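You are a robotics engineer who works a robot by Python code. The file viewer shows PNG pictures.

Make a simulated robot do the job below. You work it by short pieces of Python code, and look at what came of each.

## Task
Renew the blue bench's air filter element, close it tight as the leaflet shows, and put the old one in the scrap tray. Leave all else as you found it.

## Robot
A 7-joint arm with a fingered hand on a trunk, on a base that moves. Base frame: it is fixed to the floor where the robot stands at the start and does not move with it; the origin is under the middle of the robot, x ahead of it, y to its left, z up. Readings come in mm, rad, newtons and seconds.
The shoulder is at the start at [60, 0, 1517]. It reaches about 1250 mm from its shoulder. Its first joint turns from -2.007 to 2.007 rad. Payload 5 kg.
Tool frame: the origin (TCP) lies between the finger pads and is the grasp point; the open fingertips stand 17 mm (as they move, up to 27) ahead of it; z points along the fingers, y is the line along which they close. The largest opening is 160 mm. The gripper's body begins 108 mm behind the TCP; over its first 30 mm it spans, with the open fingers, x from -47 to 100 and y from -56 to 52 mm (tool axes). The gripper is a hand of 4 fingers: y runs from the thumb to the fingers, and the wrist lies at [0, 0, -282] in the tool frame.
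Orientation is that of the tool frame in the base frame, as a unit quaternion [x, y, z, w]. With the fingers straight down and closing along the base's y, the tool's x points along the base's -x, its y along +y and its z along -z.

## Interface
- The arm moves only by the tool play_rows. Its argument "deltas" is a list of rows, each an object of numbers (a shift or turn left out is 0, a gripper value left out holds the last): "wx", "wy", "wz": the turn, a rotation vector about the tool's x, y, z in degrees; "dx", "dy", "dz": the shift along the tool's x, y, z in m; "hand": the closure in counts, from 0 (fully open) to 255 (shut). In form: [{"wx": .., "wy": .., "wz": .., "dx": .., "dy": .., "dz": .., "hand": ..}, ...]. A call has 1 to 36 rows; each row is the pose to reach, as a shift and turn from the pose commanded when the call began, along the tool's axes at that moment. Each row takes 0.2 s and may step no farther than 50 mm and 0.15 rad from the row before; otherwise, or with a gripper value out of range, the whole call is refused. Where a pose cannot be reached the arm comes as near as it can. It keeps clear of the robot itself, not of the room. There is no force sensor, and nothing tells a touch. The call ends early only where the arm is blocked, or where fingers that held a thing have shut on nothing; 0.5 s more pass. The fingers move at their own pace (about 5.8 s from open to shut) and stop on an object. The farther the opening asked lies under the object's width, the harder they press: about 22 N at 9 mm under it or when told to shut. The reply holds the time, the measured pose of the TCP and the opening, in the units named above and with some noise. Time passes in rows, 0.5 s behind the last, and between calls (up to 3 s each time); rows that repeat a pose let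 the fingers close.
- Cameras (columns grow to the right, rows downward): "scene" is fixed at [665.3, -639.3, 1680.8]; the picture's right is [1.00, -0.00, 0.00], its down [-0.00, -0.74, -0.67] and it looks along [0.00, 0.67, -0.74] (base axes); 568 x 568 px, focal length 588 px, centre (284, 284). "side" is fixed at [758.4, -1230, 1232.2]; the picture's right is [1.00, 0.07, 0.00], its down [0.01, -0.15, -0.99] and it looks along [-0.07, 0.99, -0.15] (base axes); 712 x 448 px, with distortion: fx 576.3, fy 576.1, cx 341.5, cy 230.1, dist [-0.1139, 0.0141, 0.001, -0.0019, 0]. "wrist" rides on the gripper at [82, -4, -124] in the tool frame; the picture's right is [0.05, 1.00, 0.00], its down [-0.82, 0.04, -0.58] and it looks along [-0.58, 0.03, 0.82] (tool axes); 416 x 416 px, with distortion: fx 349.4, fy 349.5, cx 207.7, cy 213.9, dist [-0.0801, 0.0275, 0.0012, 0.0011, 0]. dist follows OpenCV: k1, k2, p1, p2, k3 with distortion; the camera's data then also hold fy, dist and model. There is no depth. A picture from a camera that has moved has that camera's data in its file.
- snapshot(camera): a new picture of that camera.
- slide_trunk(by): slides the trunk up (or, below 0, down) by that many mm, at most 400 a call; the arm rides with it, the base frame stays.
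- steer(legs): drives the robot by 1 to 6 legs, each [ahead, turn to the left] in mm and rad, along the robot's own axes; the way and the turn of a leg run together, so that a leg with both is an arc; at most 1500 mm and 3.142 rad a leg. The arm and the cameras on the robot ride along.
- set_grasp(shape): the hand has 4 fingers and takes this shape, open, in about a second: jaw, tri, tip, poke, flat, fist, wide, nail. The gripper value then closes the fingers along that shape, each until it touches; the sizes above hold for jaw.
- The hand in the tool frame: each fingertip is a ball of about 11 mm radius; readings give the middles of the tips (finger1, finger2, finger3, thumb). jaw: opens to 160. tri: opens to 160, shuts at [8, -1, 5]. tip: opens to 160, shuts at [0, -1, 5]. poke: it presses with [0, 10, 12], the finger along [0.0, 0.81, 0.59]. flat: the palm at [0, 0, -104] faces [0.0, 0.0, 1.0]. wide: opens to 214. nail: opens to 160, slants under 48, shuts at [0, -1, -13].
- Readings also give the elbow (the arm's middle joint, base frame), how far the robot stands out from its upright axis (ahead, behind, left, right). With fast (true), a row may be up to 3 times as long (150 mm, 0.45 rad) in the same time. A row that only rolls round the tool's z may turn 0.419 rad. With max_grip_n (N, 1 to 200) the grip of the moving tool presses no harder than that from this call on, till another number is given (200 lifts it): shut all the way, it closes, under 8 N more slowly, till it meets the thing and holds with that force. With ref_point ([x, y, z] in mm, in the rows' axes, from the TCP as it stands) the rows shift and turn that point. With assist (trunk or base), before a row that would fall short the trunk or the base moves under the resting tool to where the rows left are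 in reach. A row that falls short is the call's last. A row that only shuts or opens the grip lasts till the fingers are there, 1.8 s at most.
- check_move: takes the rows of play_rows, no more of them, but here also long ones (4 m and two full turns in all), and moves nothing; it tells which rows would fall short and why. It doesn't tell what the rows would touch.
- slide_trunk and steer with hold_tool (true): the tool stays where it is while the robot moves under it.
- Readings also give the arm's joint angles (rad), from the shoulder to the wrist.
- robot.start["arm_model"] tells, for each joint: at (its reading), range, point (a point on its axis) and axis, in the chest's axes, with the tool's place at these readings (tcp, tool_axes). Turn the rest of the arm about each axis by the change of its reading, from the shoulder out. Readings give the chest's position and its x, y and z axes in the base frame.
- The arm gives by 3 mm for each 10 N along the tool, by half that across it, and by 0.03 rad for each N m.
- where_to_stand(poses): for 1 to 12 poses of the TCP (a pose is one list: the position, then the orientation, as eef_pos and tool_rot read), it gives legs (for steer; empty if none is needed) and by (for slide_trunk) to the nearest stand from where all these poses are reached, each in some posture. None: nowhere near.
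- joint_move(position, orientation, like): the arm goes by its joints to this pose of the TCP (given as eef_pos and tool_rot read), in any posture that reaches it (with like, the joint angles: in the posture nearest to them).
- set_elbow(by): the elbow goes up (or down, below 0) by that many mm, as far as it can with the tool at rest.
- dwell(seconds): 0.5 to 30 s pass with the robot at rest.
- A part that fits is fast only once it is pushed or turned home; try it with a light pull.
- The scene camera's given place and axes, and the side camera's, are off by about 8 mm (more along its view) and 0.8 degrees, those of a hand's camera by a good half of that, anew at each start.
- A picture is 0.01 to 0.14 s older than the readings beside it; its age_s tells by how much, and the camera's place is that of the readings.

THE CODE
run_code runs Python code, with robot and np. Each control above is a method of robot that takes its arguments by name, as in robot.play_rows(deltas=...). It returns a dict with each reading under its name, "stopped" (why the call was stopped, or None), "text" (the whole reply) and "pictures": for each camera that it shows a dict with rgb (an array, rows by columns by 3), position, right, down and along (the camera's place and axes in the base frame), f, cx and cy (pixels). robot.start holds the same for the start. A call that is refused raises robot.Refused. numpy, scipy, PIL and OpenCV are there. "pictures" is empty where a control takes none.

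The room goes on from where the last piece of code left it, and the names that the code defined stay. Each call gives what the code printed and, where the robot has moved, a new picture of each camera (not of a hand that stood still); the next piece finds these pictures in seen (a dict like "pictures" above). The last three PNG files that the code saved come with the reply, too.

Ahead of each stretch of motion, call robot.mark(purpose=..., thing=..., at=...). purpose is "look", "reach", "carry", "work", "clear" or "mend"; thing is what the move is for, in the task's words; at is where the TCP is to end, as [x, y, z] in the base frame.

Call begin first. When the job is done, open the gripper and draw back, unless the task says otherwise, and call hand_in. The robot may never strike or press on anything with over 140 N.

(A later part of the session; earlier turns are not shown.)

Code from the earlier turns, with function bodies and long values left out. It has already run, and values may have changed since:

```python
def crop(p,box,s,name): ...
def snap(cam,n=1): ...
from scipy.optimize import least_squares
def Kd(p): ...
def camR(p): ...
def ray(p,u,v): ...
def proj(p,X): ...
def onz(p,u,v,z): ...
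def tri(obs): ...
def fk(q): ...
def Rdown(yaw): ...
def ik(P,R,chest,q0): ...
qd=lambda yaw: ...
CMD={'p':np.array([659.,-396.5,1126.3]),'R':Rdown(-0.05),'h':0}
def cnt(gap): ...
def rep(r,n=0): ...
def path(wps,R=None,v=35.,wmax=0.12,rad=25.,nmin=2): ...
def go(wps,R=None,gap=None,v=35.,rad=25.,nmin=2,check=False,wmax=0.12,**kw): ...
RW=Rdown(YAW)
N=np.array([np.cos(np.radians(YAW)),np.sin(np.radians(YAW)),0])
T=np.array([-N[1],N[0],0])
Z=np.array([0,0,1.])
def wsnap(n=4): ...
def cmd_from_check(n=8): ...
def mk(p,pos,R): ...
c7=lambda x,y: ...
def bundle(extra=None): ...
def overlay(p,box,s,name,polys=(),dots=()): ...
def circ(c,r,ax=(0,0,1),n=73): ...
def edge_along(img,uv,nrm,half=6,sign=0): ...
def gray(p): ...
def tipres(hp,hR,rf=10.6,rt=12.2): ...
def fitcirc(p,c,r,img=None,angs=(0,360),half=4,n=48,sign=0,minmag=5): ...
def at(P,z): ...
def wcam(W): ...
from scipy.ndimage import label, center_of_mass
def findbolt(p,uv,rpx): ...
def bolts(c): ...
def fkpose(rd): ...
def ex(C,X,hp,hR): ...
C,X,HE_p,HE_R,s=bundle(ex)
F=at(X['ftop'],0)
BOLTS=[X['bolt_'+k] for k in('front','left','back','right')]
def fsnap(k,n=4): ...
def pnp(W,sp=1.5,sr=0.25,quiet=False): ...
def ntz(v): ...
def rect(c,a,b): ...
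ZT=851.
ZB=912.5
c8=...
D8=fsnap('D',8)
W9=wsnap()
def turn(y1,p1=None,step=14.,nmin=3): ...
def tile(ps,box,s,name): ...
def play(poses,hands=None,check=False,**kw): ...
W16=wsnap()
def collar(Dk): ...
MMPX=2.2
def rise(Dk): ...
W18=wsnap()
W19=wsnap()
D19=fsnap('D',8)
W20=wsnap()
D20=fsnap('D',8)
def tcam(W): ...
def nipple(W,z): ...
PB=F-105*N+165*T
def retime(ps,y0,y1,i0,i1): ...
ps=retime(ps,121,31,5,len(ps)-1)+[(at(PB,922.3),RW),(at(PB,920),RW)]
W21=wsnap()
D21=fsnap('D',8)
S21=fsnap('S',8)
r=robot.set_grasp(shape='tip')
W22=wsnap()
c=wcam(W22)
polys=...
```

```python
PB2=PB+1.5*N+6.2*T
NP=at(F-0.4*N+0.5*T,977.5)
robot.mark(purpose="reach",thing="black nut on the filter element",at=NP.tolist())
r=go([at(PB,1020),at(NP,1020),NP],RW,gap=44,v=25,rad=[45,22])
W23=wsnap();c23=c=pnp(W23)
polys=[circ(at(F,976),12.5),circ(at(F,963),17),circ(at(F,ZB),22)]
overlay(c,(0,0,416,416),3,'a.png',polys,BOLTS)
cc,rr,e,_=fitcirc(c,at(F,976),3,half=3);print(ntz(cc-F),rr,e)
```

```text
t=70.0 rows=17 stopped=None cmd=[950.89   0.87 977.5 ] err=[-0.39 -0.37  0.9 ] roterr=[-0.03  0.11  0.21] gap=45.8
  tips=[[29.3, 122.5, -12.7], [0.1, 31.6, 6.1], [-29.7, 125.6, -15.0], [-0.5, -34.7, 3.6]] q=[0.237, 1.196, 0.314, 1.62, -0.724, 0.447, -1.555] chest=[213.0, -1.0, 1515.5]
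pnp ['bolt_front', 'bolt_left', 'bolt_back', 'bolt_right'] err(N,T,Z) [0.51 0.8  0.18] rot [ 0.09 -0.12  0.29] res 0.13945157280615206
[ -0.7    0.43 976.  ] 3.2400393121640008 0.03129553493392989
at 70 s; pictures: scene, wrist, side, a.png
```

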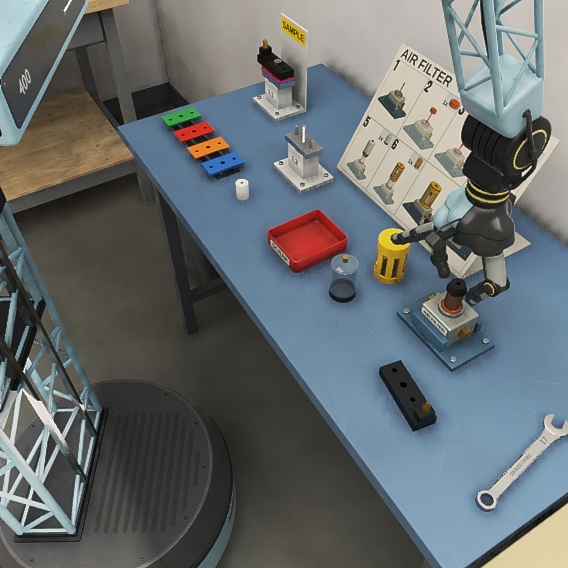

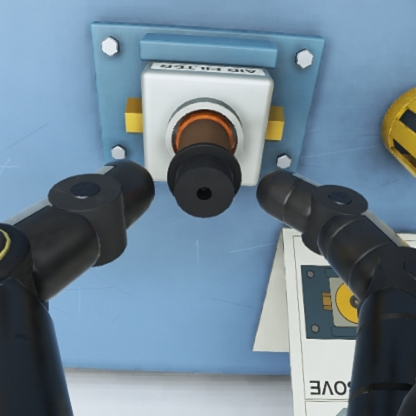

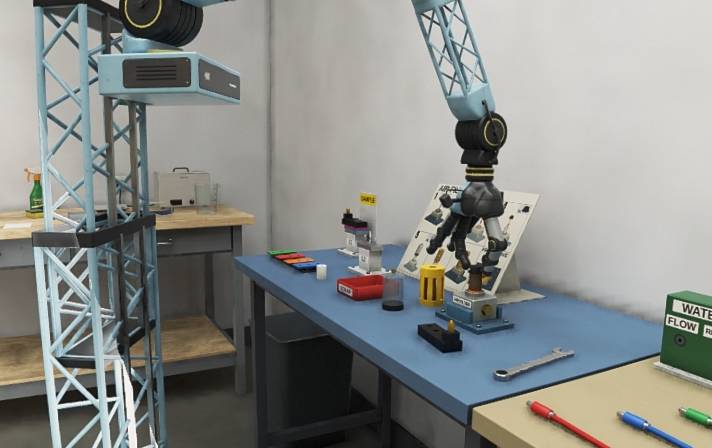

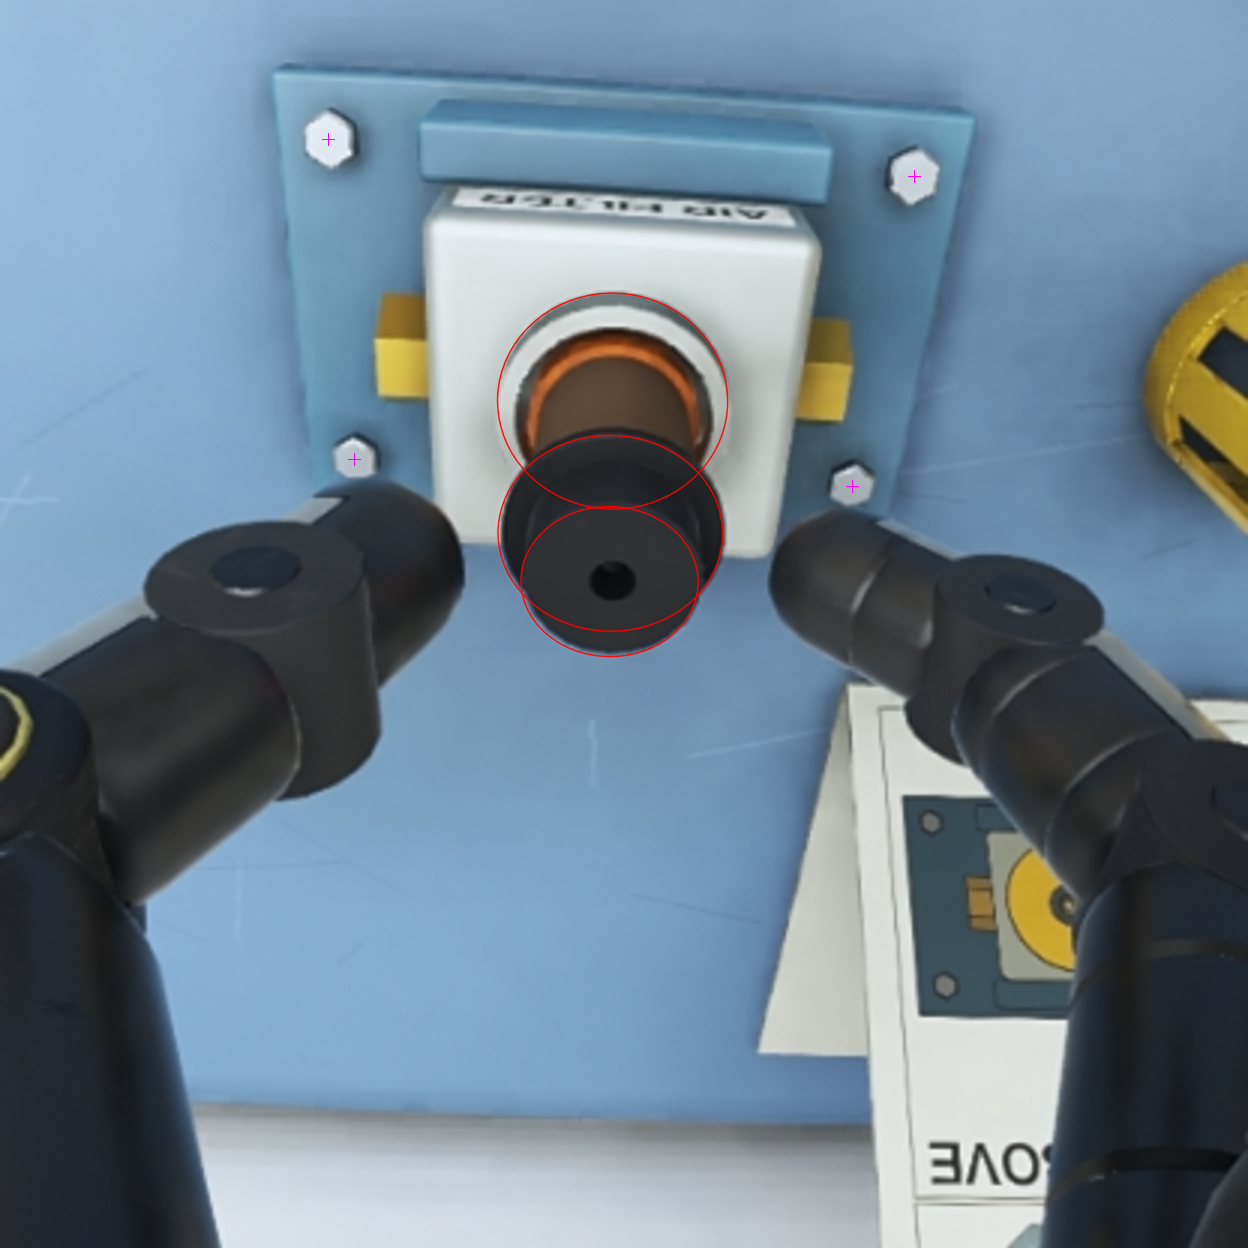

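```python
D23=fsnap('D',8)
NP=at(F-0.7*N+0.1*T,976.7)
r=play([(NP,RW),(NP,RW)],[cnt(39),255],max_grip_n=16)
W24=wsnap();c24=c=pnp(W24);D24=fsnap('D',8)
overlay(c,(104,80,312,288),5,'a.png',polys,BOLTS)
robot.mark(purpose="work",thing="black nut on the filter element",at=(NP+4*Z).tolist())
r=go([NP+4*Z],RW,v=2)
W25=wsnap();c=pnp(W25,sp=3);D25=fsnap('D',8)
overlay(c,(104,80,312,288),5,'b.png',polys,BOLTS)
tile([D23,D24,D25],(458,244,492,302),14,'c.png')
```

```text
t=72.0 rows=2 stopped=None cmd=[950.84   0.37 976.7 ] err=[-0.94 -0.37  0.8 ] roterr=[-0.03  0.11  0.21] gap=25.0
  tips=[[29.5, 117.7, -8.9], [0.4, 21.6, 6.2], [-30.5, 119.7, -10.3], [-0.4, -25.5, 4.5]] q=[0.237, 1.196, 0.314, 1.621, -0.726, 0.445, -1.555] chest=[213.2, -0.9, 1515.5]
pnp ['bolt_front', 'bolt_left', 'bolt_back', 'bolt_right'] err(N,T,Z) [ 0.33  1.01 -0.12] rot [ 0.08 -0.03  0.25] res 0.12059690791514299
t=73.1 rows=3 stopped=None cmd=[950.84   0.37 980.7 ] err=[-1.64 -0.67 -1.4 ] roterr=[-0.03  0.11  0.21] gap=22.1
  tips=[[29.8, 108.1, -2.4], [0.4, 21.6, 6.2], [-30.2, 108.7, -2.3], [-0.4, -23.2, 3.6]] q=[0.241, 1.192, 0.316, 1.623, -0.724, 0.447, -1.559] chest=[213.5, -0.9, 1515.5]
pnp ['bolt_front', 'bolt_left', 'bolt_back', 'bolt_right'] err(N,T,Z) [-0.01  0.33 -2.11] rot [ 0.1  -0.01  0.22] res 0.09459303763476613
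at 73 s; pictures: scene, wrist, side, a.png, b.png, c.png
```

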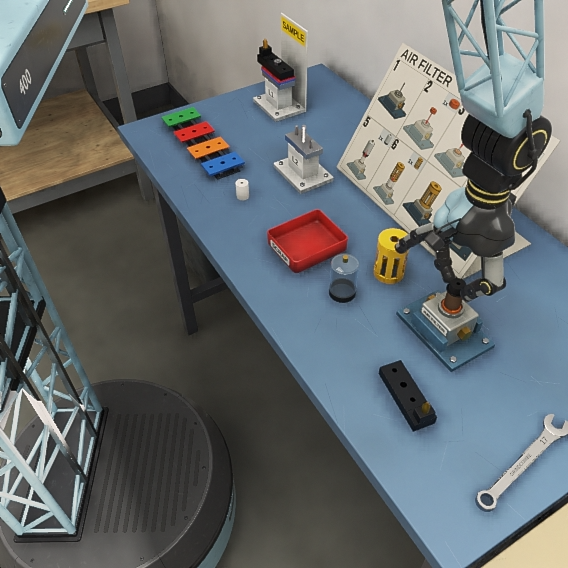

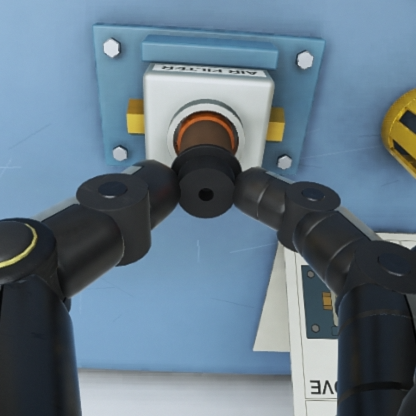

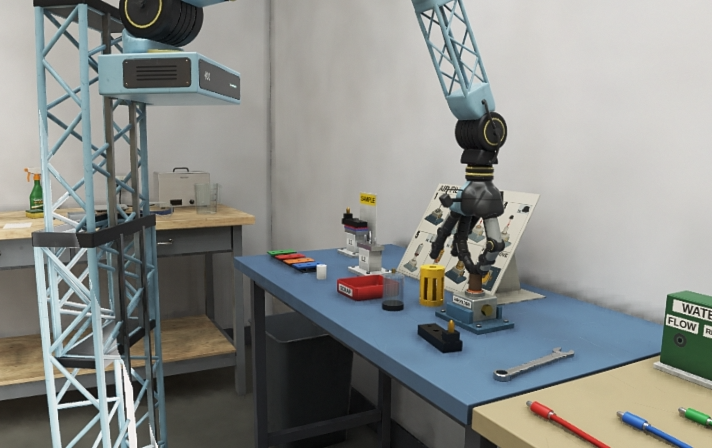

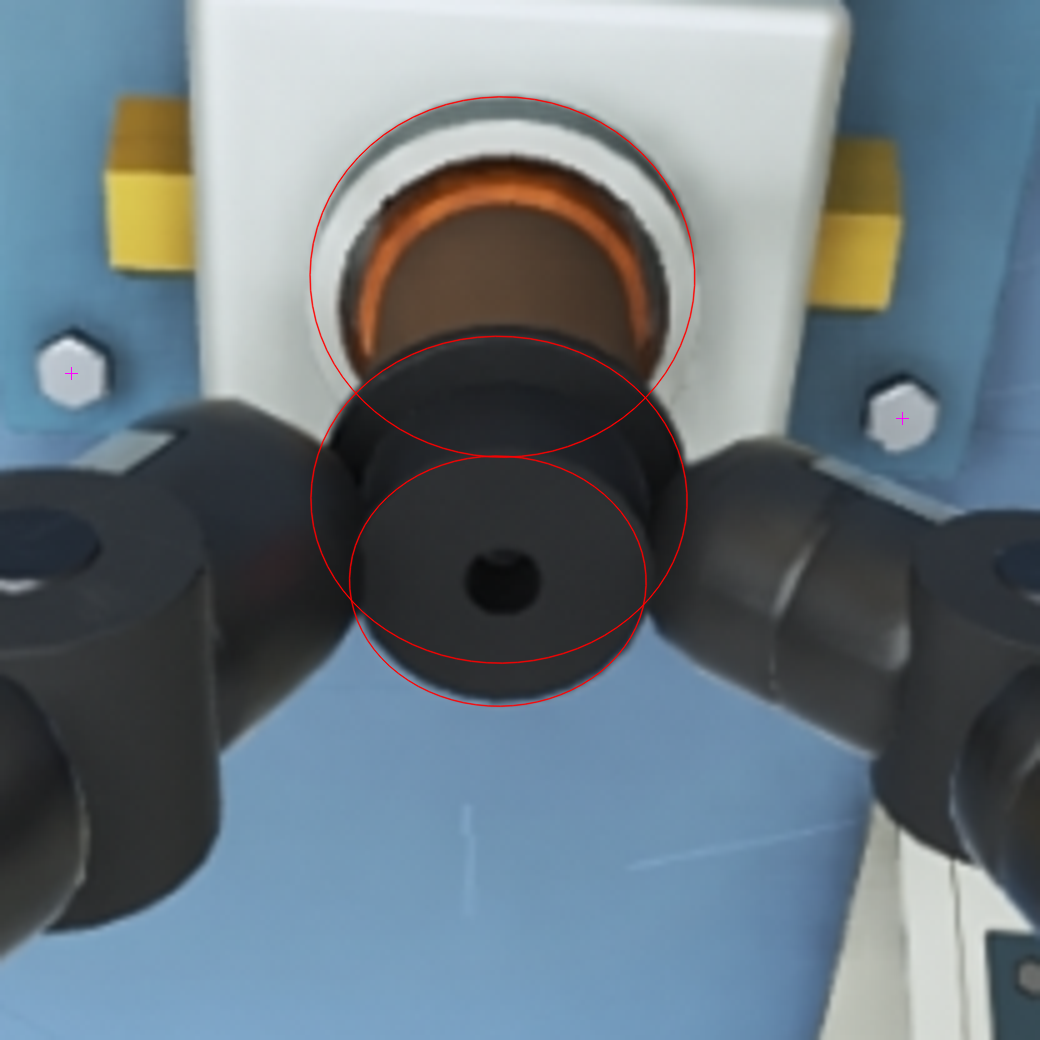

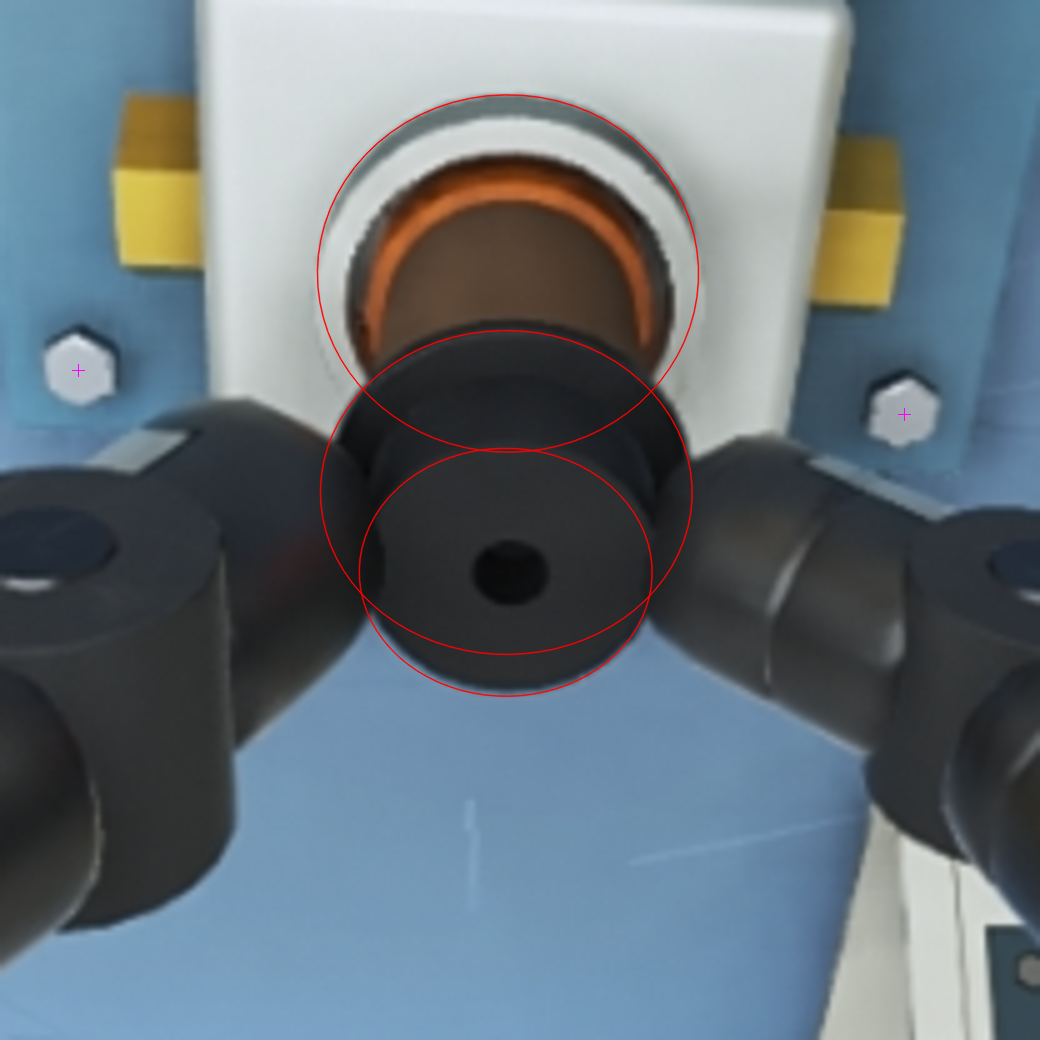

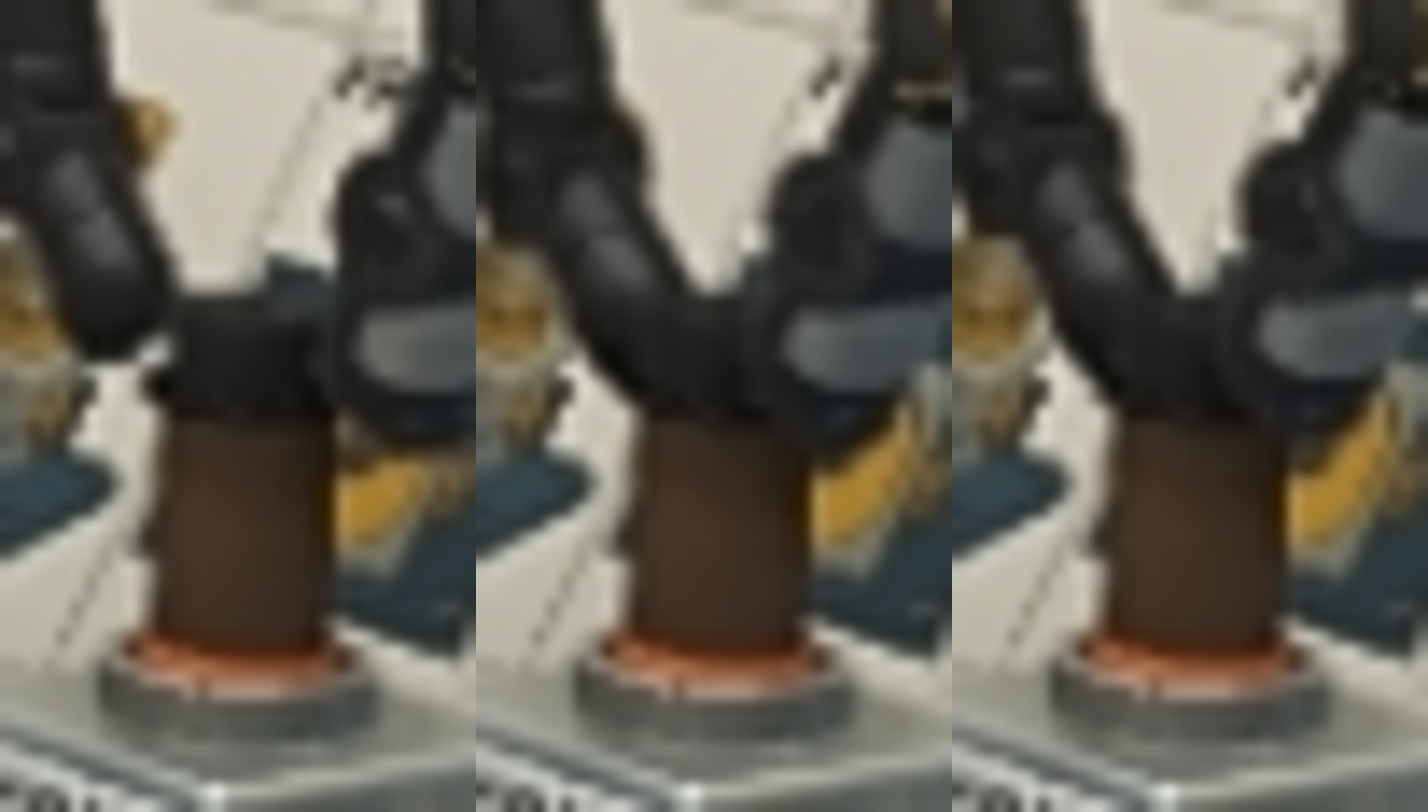

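```python
def nuttop(Dk,cols=(473,476)):
    v=Dk['rgb'][261:269,cols[0]:cols[1]].mean((1,2));return v
r=play(turn(121,at(NP,978.3),step=15),max_grip_n=22)
W26=wsnap();D26=fsnap('D',8)
r=play([(at(NP,977),CMD['R'])]*2,[cnt(42)]*2)
W27=wsnap();D27=fsnap('D',8);c=pnp(W27)
overlay(c,(0,0,416,416),3,'a.png',polys,BOLTS)
tile([D23,D26,D27],(458,244,492,302),14,'c.png')
for Dk in (D21,D23,D25,D26,D27): print(nuttop(Dk),Dk['rgb'][270:278,472:478,0].mean(1))
```

```text
t=75.2 rows=8 stopped=None cmd=[950.84   0.37 978.3 ] err=[-1.14 -0.67  0.9 ] roterr=[-0.1   0.06  0.33] gap=20.7
  tips=[[29.8, 95.2, 3.9], [0.3, 20.3, 6.5], [-30.1, 94.5, 4.1], [0.1, -21.7, 4.1]] q=[0.429, 1.281, 0.585, 1.62, -1.133, 0.625, -2.878] chest=[213.0, -0.5, 1515.6]
t=76.0 rows=2 stopped=None cmd=[950.84   0.37 977.  ] err=[ 0.16 -0.47 -0.1 ] roterr=[-0.06 -0.1   0.28] gap=25.3
  tips=[[29.1, 96.9, 4.0], [0.3, 23.0, 6.3], [-30.1, 94.5, 4.1], [-0.1, -25.2, 4.2]] q=[0.428, 1.281, 0.581, 1.621, -1.136, 0.618, -2.873] chest=[213.1, -1.0, 1515.5]
pnp ['bolt_front', 'bolt_left'] err(N,T,Z) [ 1.73 -1.93 10.19] rot [0.49 0.08 1.  ] res 0.21754574338302746
[189.89 190.11 184.44 145.56  67.44  58.56  47.56  40.44] [35.5  34.5  38.5  36.   50.5  64.67 66.33 67.33]
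[187.22 187.33 182.56 138.56  51.89  44.56  39.11  34.22] [29.33 27.5  27.17 29.33 44.   55.67 57.17 58.33]
[193.89 181.78 150.33 101.22  45.56  41.    36.56  31.33] [28.33 26.   24.67 27.67 41.17 52.   55.5  57.33]
[192.56 194.33 186.22 133.44  50.67  45.44  38.67  33.  ] [27.17 25.33 22.33 27.33 42.67 51.83 53.5  54.17]
[192.11 192.67 185.22 134.89  55.33  43.89  29.89  25.  ] [23.5  21.83 23.83 27.33 41.17 49.5  50.67 51.33]
at 76 s; pictures: scene, wrist, side, a.png, c.png
```

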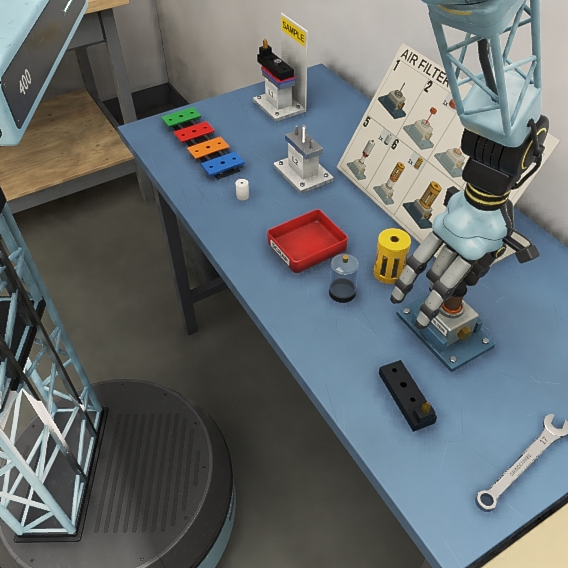

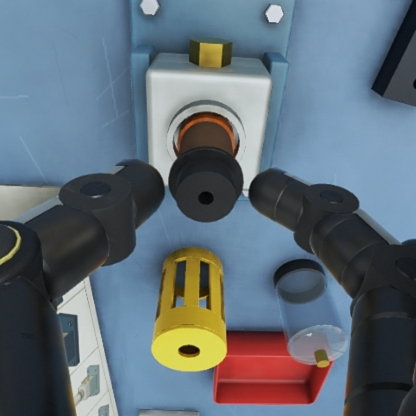

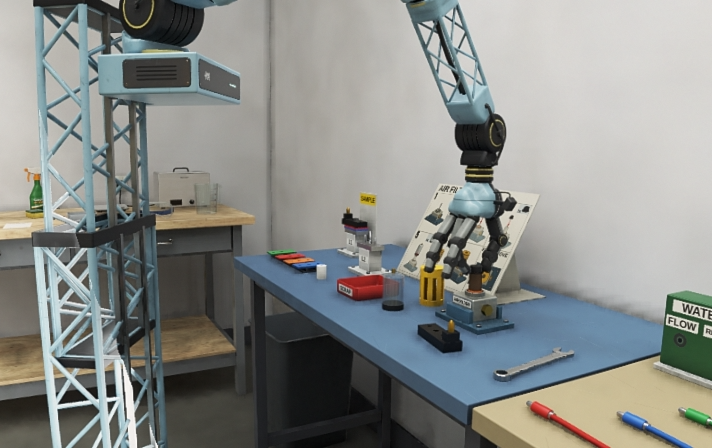

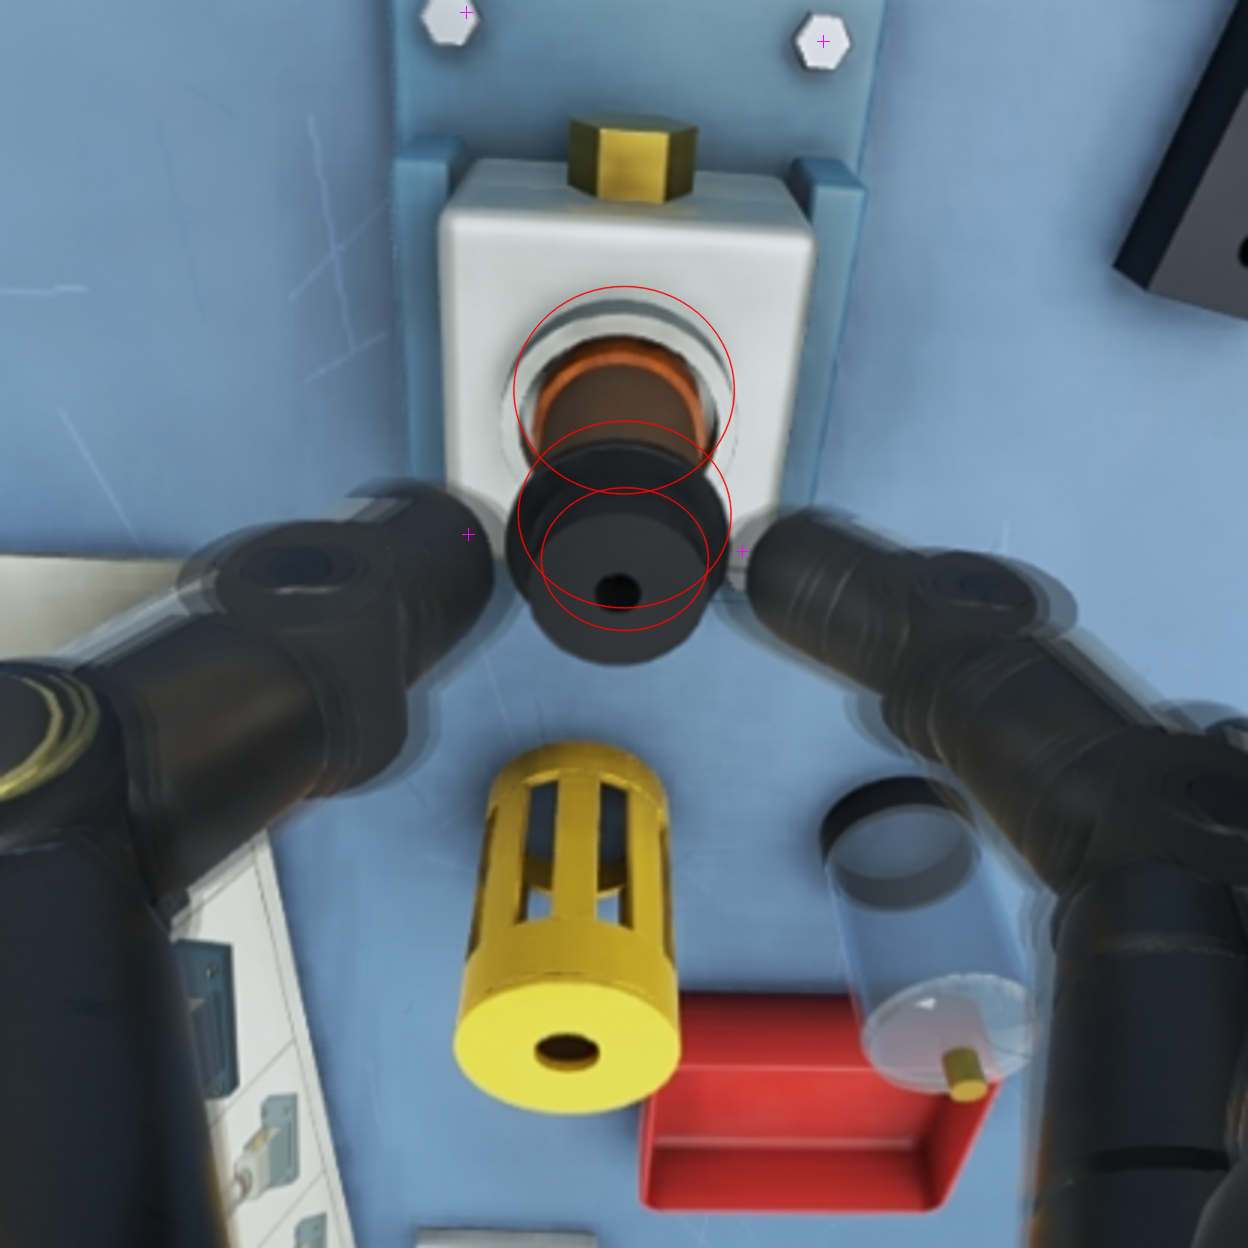

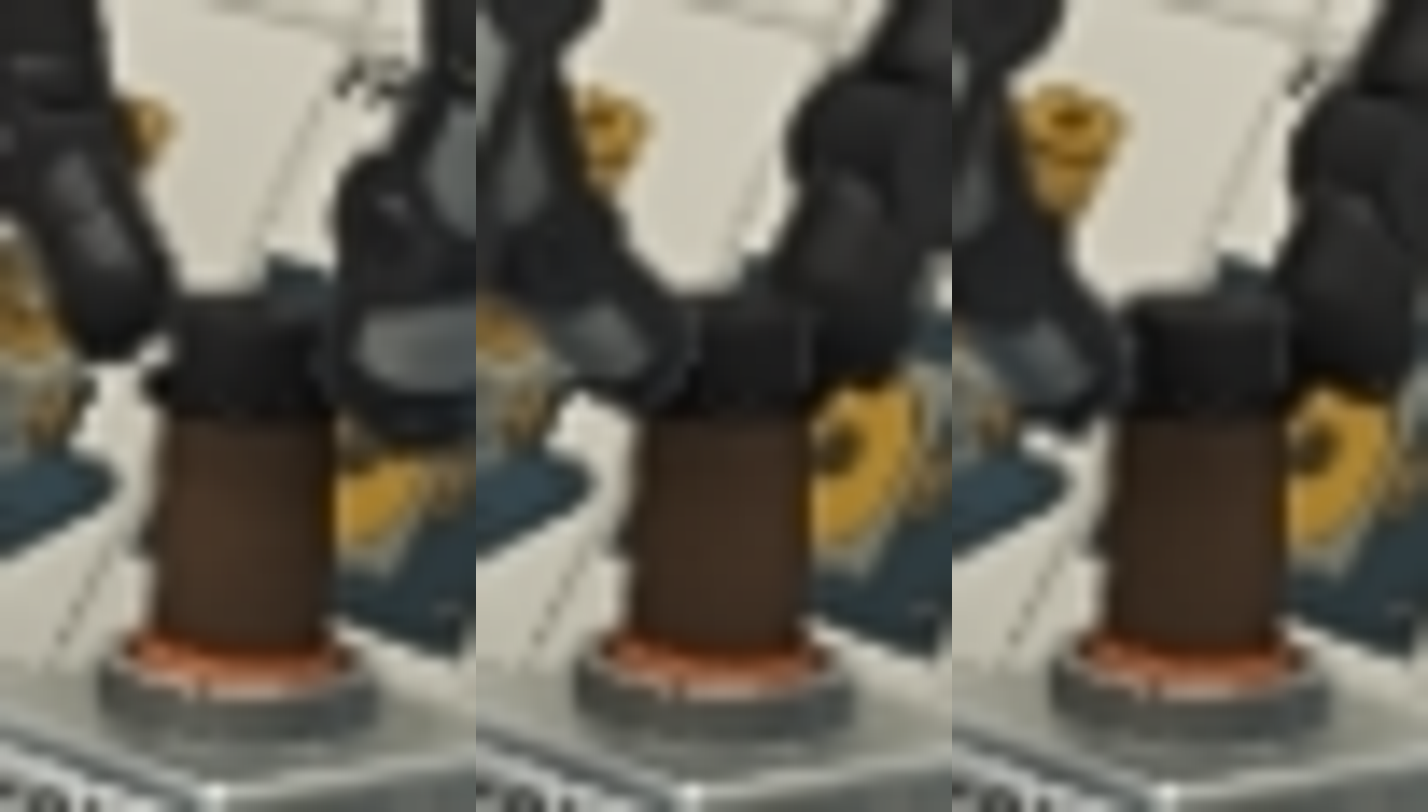

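```python
_fb=findbolt
def findbolt(p,uv,rpx):
    if min(uv)<rpx*1.35 or max(uv)>416-rpx*1.35: return None
    f=_fb(p,uv,rpx)
    return f if f is not None and 0.78<f[1]<1.05 else None
def nutrise(Dk):
    def e(Dk):
        v=(Dk['rgb'][259:267,473:476].astype(float)**2.2).mean((1,2));hi=v[:2].mean();lo=v[-1];return ((v-lo)/(hi-lo)).sum()
    return (e(D21)-e(Dk))*MMPX
print([round(nutrise(k),2) for k in (D23,D26,D27)])
NP=at(F-0.3*N+0.3*T,976.3)
robot.mark(purpose="work",thing="black nut on the filter element",at=NP.tolist())
r=play(turn(-209,NP,step=8.4*2.6)) if False else None
ps=turn(-209,CMD['p'],step=22); r=play(ps)
r=play([(NP,CMD['R'])]*2,[cnt(38),cnt(11)],max_grip_n=22)
W28=wsnap(2)
r=play(turn(121,at(NP,979.2),step=18))
W29=wsnap();D29=fsnap('D',8);print('rise',nutrise(D29),nuttop(D29))
tile([W28,W29],(124,80,292,248),4,'a.png')
tile([D23,D26,D29],(458,244,492,302),14,'c.png')
```

```text
[np.float64(0.2), np.float64(0.33), np.float64(0.27)]
t=80.0 rows=16 stopped=None cmd=[950.84   0.37 977.  ] err=[ 0.26 -2.07  0.1 ] roterr=[ 0.36  0.02 -0.32] gap=43.6
  tips=[[30.4, 125.6, -15.1], [0.0, 31.8, 6.3], [-29.9, 123.4, -14.8], [0.7, -33.4, 3.7]] q=[-0.298, 1.223, -0.419, 1.616, 0.913, 0.513, 1.391] chest=[213.3, -0.7, 1515.5]
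t=81.9 rows=2 stopped=None cmd=[951.08   0.75 976.3 ] err=[-0.78 -1.55  0.1 ] roterr=[0.14 0.08 0.04] gap=22.6
  tips=[[29.7, 119.6, -11.4], [-0.2, 21.8, 6.7], [-30.3, 117.6, -8.4], [0.6, -24.0, 4.0]] q=[-0.3, 1.225, -0.419, 1.616, 0.909, 0.511, 1.389] chest=[213.1, -0.9, 1515.5]
t=86.4 rows=20 stopped=None cmd=[951.08   0.75 979.2 ] err=[-0.08 -0.85  0.5 ] roterr=[-0.03  0.41  0.18] gap=20.1
  tips=[[29.8, 97.0, 2.8], [0.6, 18.8, 5.8], [-30.3, 96.7, 3.7], [-0.1, -22.6, 4.0]] q=[0.431, 1.286, 0.592, 1.613, -1.127, 0.639, -2.885] chest=[212.7, 1.0, 1518.0]
rise 1.0616727886590573 [192.   195.22 176.33  93.78  50.44  47.56  35.22  32.  ]
at 86 s; pictures: scene, wrist, side, a.png, c.png
```

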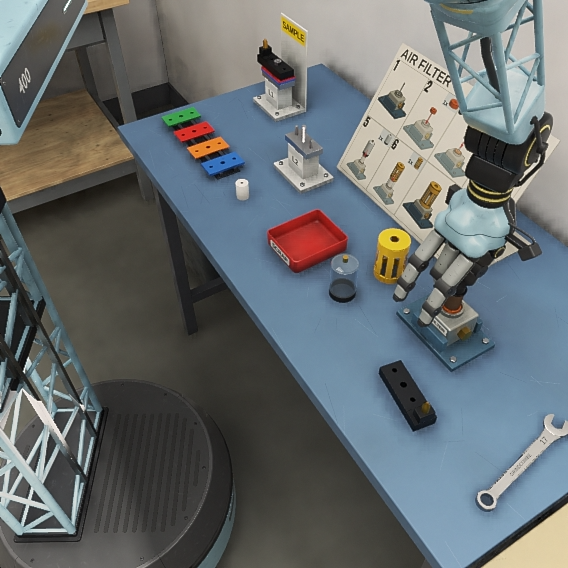

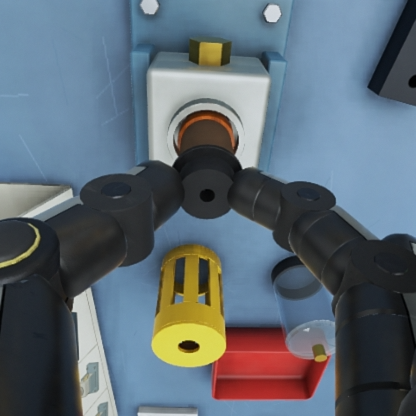

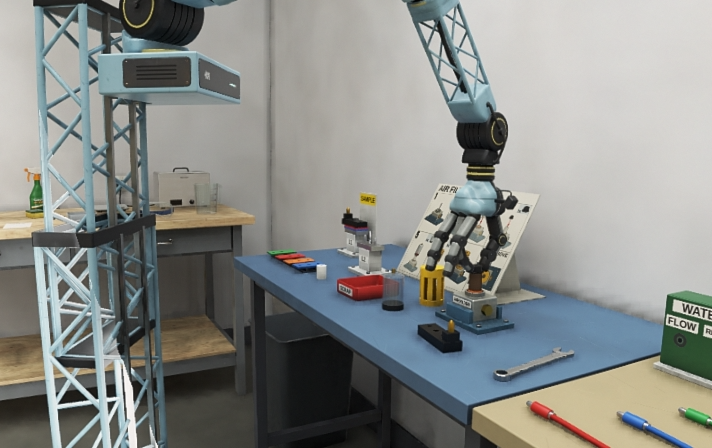

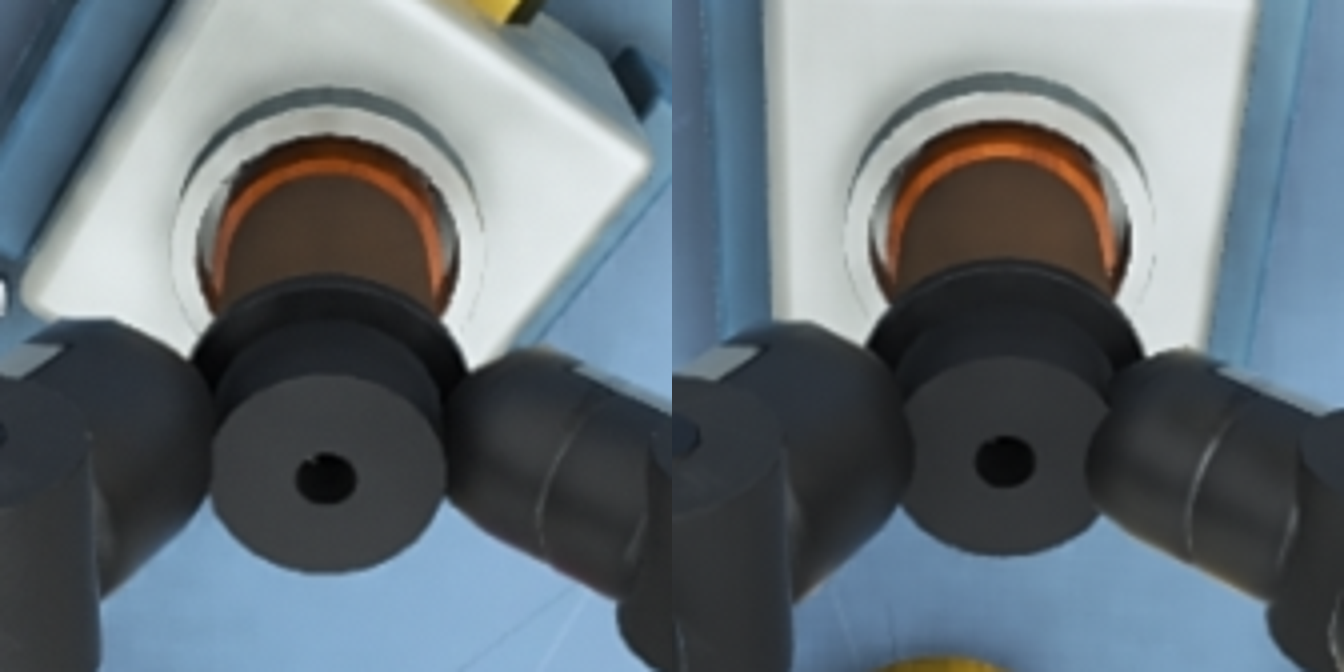

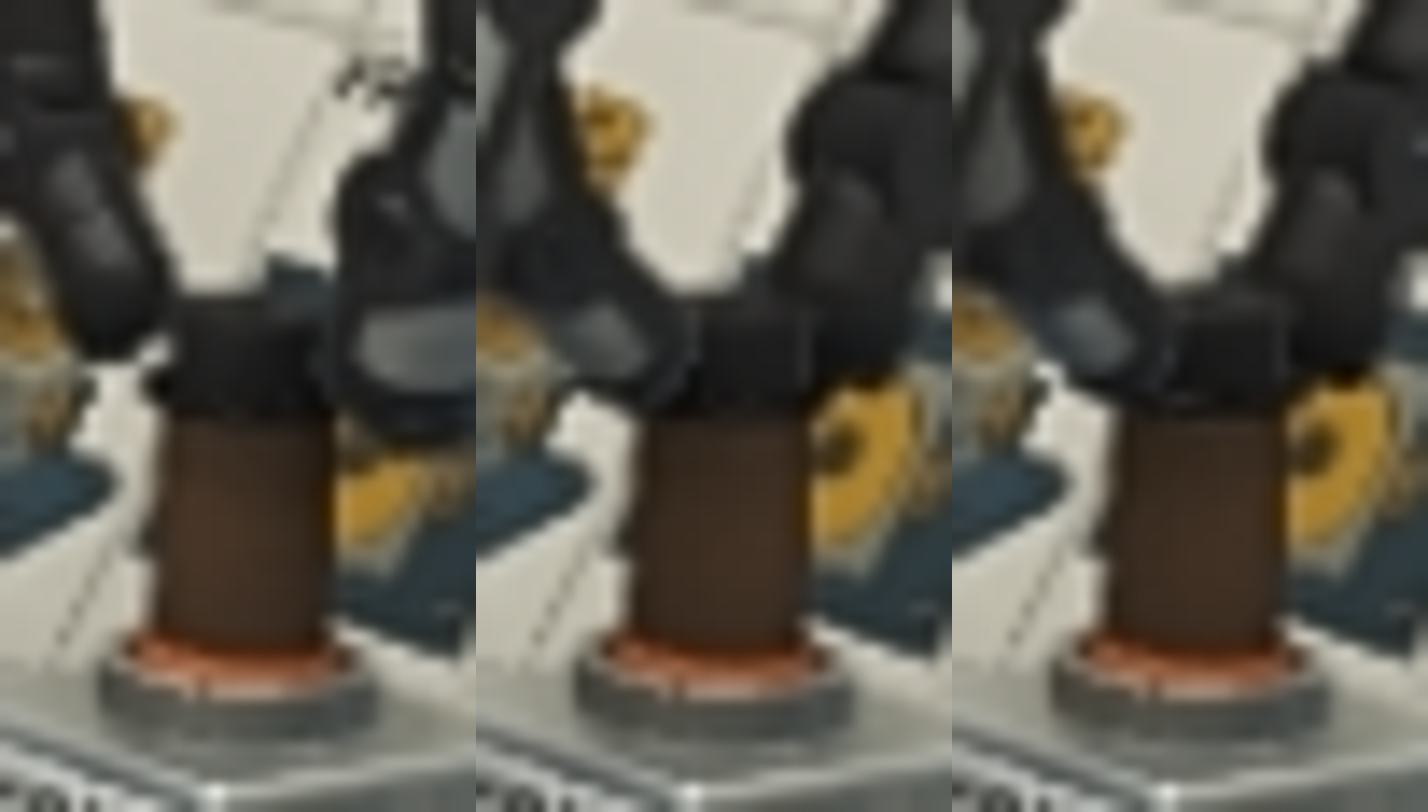

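```python
def holez(W,z0=-1):
    c=tcam(W);g=gray(W);sub=g[185:215,195:220];m=sub<(sub.min()+0.5*(np.median(sub)-sub.min()));L,n=label(m);k=np.bincount(L[L>0]).argmax();cy,cx=center_of_mass(L==k)
    o,d=ray(c,195+cx+.5,185+cy+.5);s=-np.dot(o,N)/np.dot(d,N);return ntz(o+s*d)
print('hole in hand (N=0 assumed)',[holez(W) for W in (W23,W24,W25,W26,W28,W29)])
def stroke_off(z0,dz,y1=121):
    global Wa,Wb,Db
    r=play([(CMD['p'],CMD['R'])],[cnt(40)]); assert r['finger_gap']>33
    r=play(turn(-209,CMD['p'],step=22))
    P=at(NP,z0)
    r=play([(P,CMD['R'])]*2,[cnt(38),255],max_grip_n=22)
    Wa=wsnap(2)
    ps=turn(y1,P,step=18);n=len(ps);ps=[(at(P,z0+dz*((i+1)/n)**2),R) for i,(p,R) in enumerate(ps)]
    r=play(ps)
    Wb=wsnap();Db=fsnap('D',8);print('rise',nutrise(Db),nuttop(Db),holez(Wa),holez(Wb))
    tile([Wa,Wb],(124,80,292,248),4,'a.png');tile([D23,D29,Db],(458,244,492,302),14,'c.png')
stroke_off(975.3,2.8)
```

```text
hole in hand (N=0 assumed) [array([ 0.  , -0.82, -2.9 ]), array([ 0.  , -0.68, -0.69]), array([ 0.  , -0.09, -2.2 ]), array([ 0.  ,  0.25, -1.55]), array([-0.  , -0.25,  1.75]), array([ 0.  ,  0.47, -1.71])]
t=88.1 rows=1 stopped=None cmd=[951.08   0.75 979.2 ] err=[ 0.32 -0.65  0.5 ] roterr=[ 0.06  0.1  -0.08] gap=41.7
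  tips=[[29.7, 124.2, -14.3], [-0.1, 31.3, 6.0], [-29.8, 122.0, -11.1], [-0.3, -33.5, 4.0]] q=[0.431, 1.283, 0.586, 1.618, -1.133, 0.625, -2.875] chest=[212.8, 1.2, 1517.9]
t=91.9 rows=16 stopped=None cmd=[951.08   0.75 979.2 ] err=[-0.78  0.85 -2.2 ] roterr=[ 0.11 -0.03 -0.55] gap=41.2
  tips=[[29.7, 122.3, -11.6], [-0.1, 31.3, 6.0], [-29.3, 125.1, -15.7], [-0.3, -33.5, 4.0]] q=[-0.298, 1.222, -0.412, 1.618, 0.899, 0.501, 1.407] chest=[212.8, 0.8, 1518.0]
t=93.7 rows=2 stopped=None cmd=[951.08   0.75 975.3 ] err=[-0.18 -2.05  1.  ] roterr=[-0.25 -0.05 -0.18] gap=25.7
  tips=[[31.4, 110.2, -4.3], [0.1, 17.3, 2.9], [-30.3, 111.7, -4.2], [0.8, -22.9, 3.2]] q=[-0.3, 1.227, -0.414, 1.614, 0.894, 0.501, 1.407] chest=[212.2, 1.2, 1518.1]
t=98.2 rows=20 stopped=None cmd=[951.08   0.75 978.1 ] err=[ 0.02 -2.25  1.1 ] roterr=[-0.14  0.21  0.43] gap=23.2
  tips=[[30.8, 94.9, 3.8], [0.3, 17.9, 4.1], [-30.5, 95.5, 4.6], [-0.1, -21.9, 2.9]] q=[0.431, 1.286, 0.592, 1.616, -1.145, 0.634, -2.869] chest=[212.8, 0.6, 1517.7]
rise 1.801903460474004 [192.89 195.78 152.67  56.67  47.56  43.33  36.22  37.78] [0.   0.09 2.66] [-0.    0.4   1.35]
at 98 s; pictures: scene, wrist, side, a.png, c.png
```

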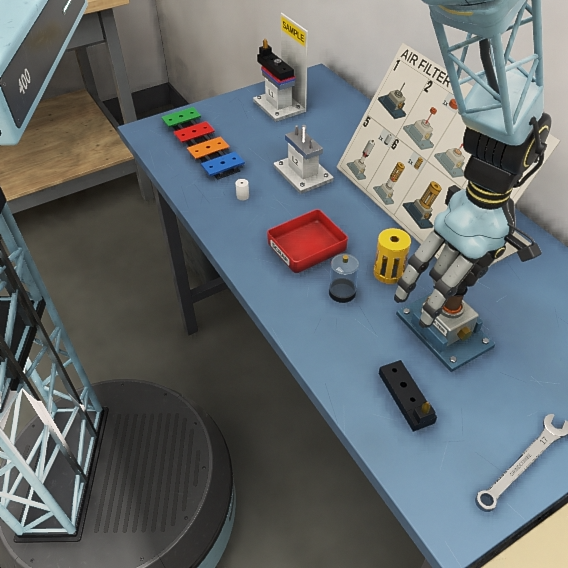

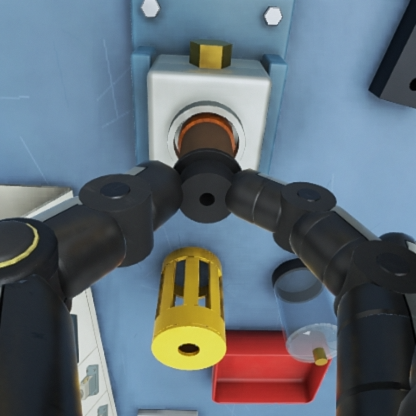

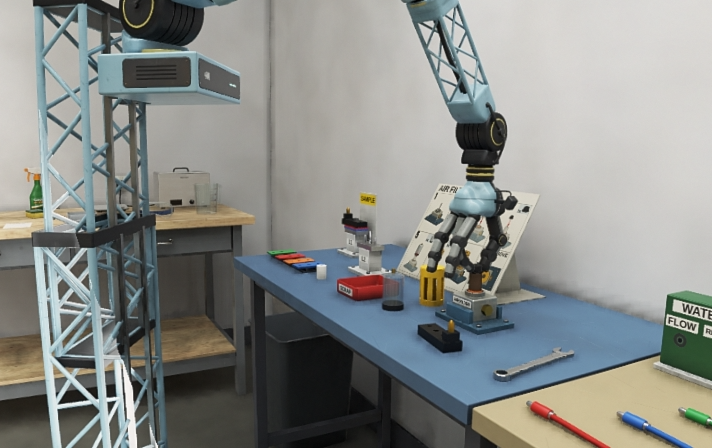

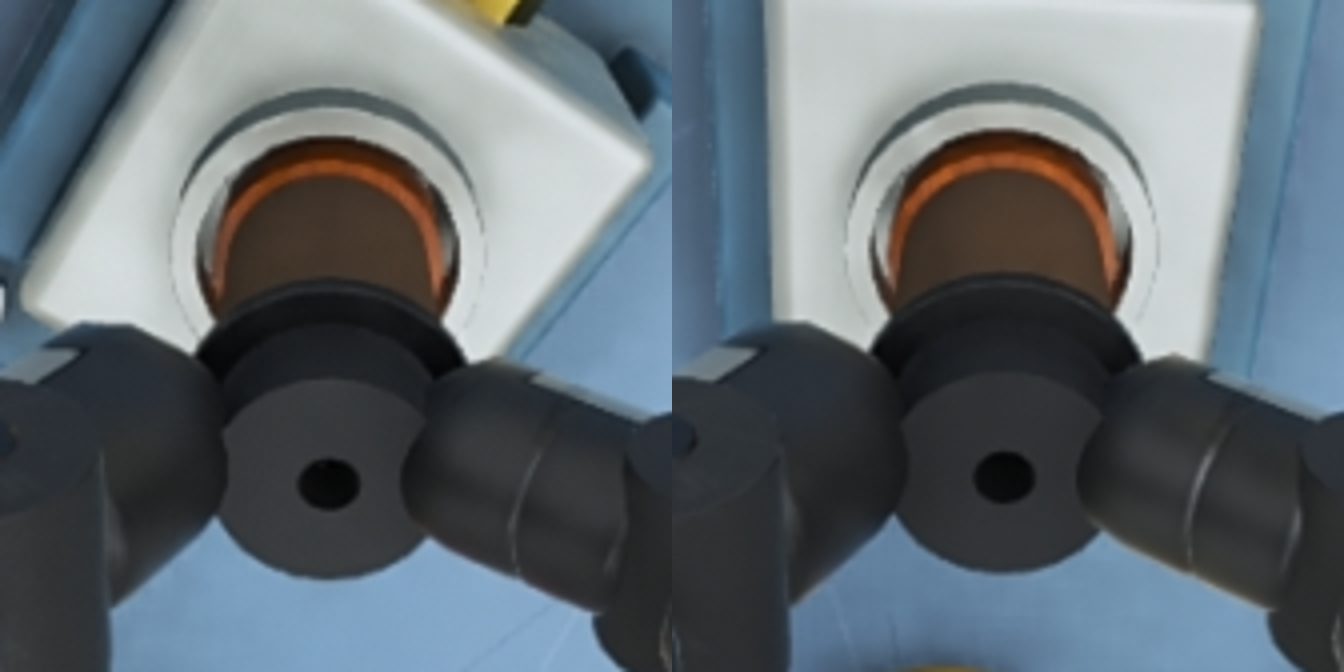

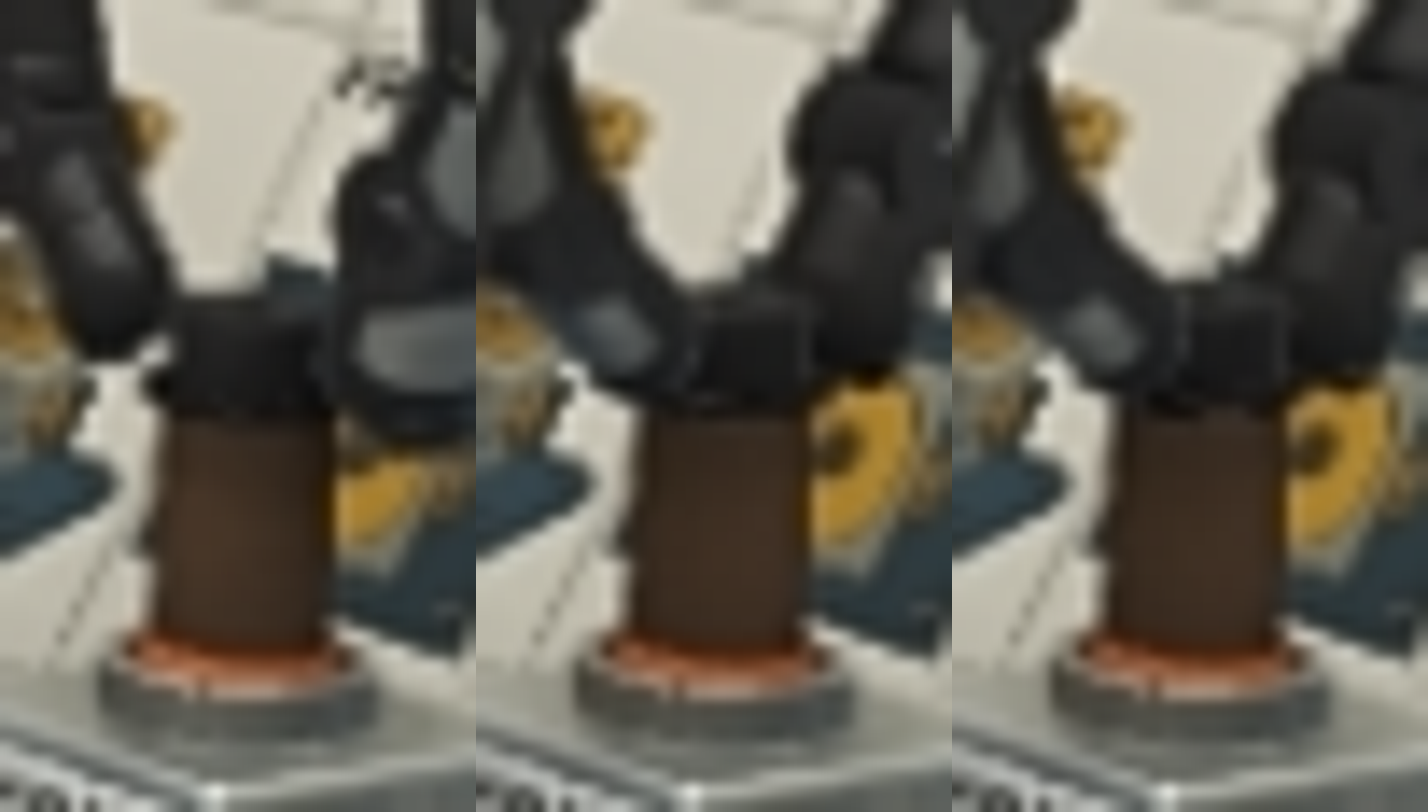

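```python
W30,D30=Wb,Db
r=go([CMD['p']+3*Z],v=2)
W31=wsnap();D31=fsnap('D',8);print('rise',nutrise(D31),nuttop(D31),holez(W31))
tile([W30,W31],(124,80,292,248),4,'a.png');tile([D23,D30,D31],(458,244,492,302),14,'c.png')
```

```text
t=99.0 rows=3 stopped=None cmd=[951.08   0.75 981.1 ] err=[-0.08 -2.25 -1.5 ] roterr=[-0.2   0.11  0.33] gap=23.0
  tips=[[30.8, 94.9, 3.8], [0.3, 17.9, 4.1], [-30.5, 95.5, 4.6], [-0.1, -21.9, 2.9]] q=[0.433, 1.285, 0.59, 1.62, -1.145, 0.632, -2.868] chest=[213.2, 0.9, 1517.6]
rise 1.7837818247813717 [191.89 196.   152.67  56.56  47.11  43.11  36.56  37.44] [0.   0.39 0.9 ]
at 99 s; pictures: scene, wrist, side, a.png, c.png
```

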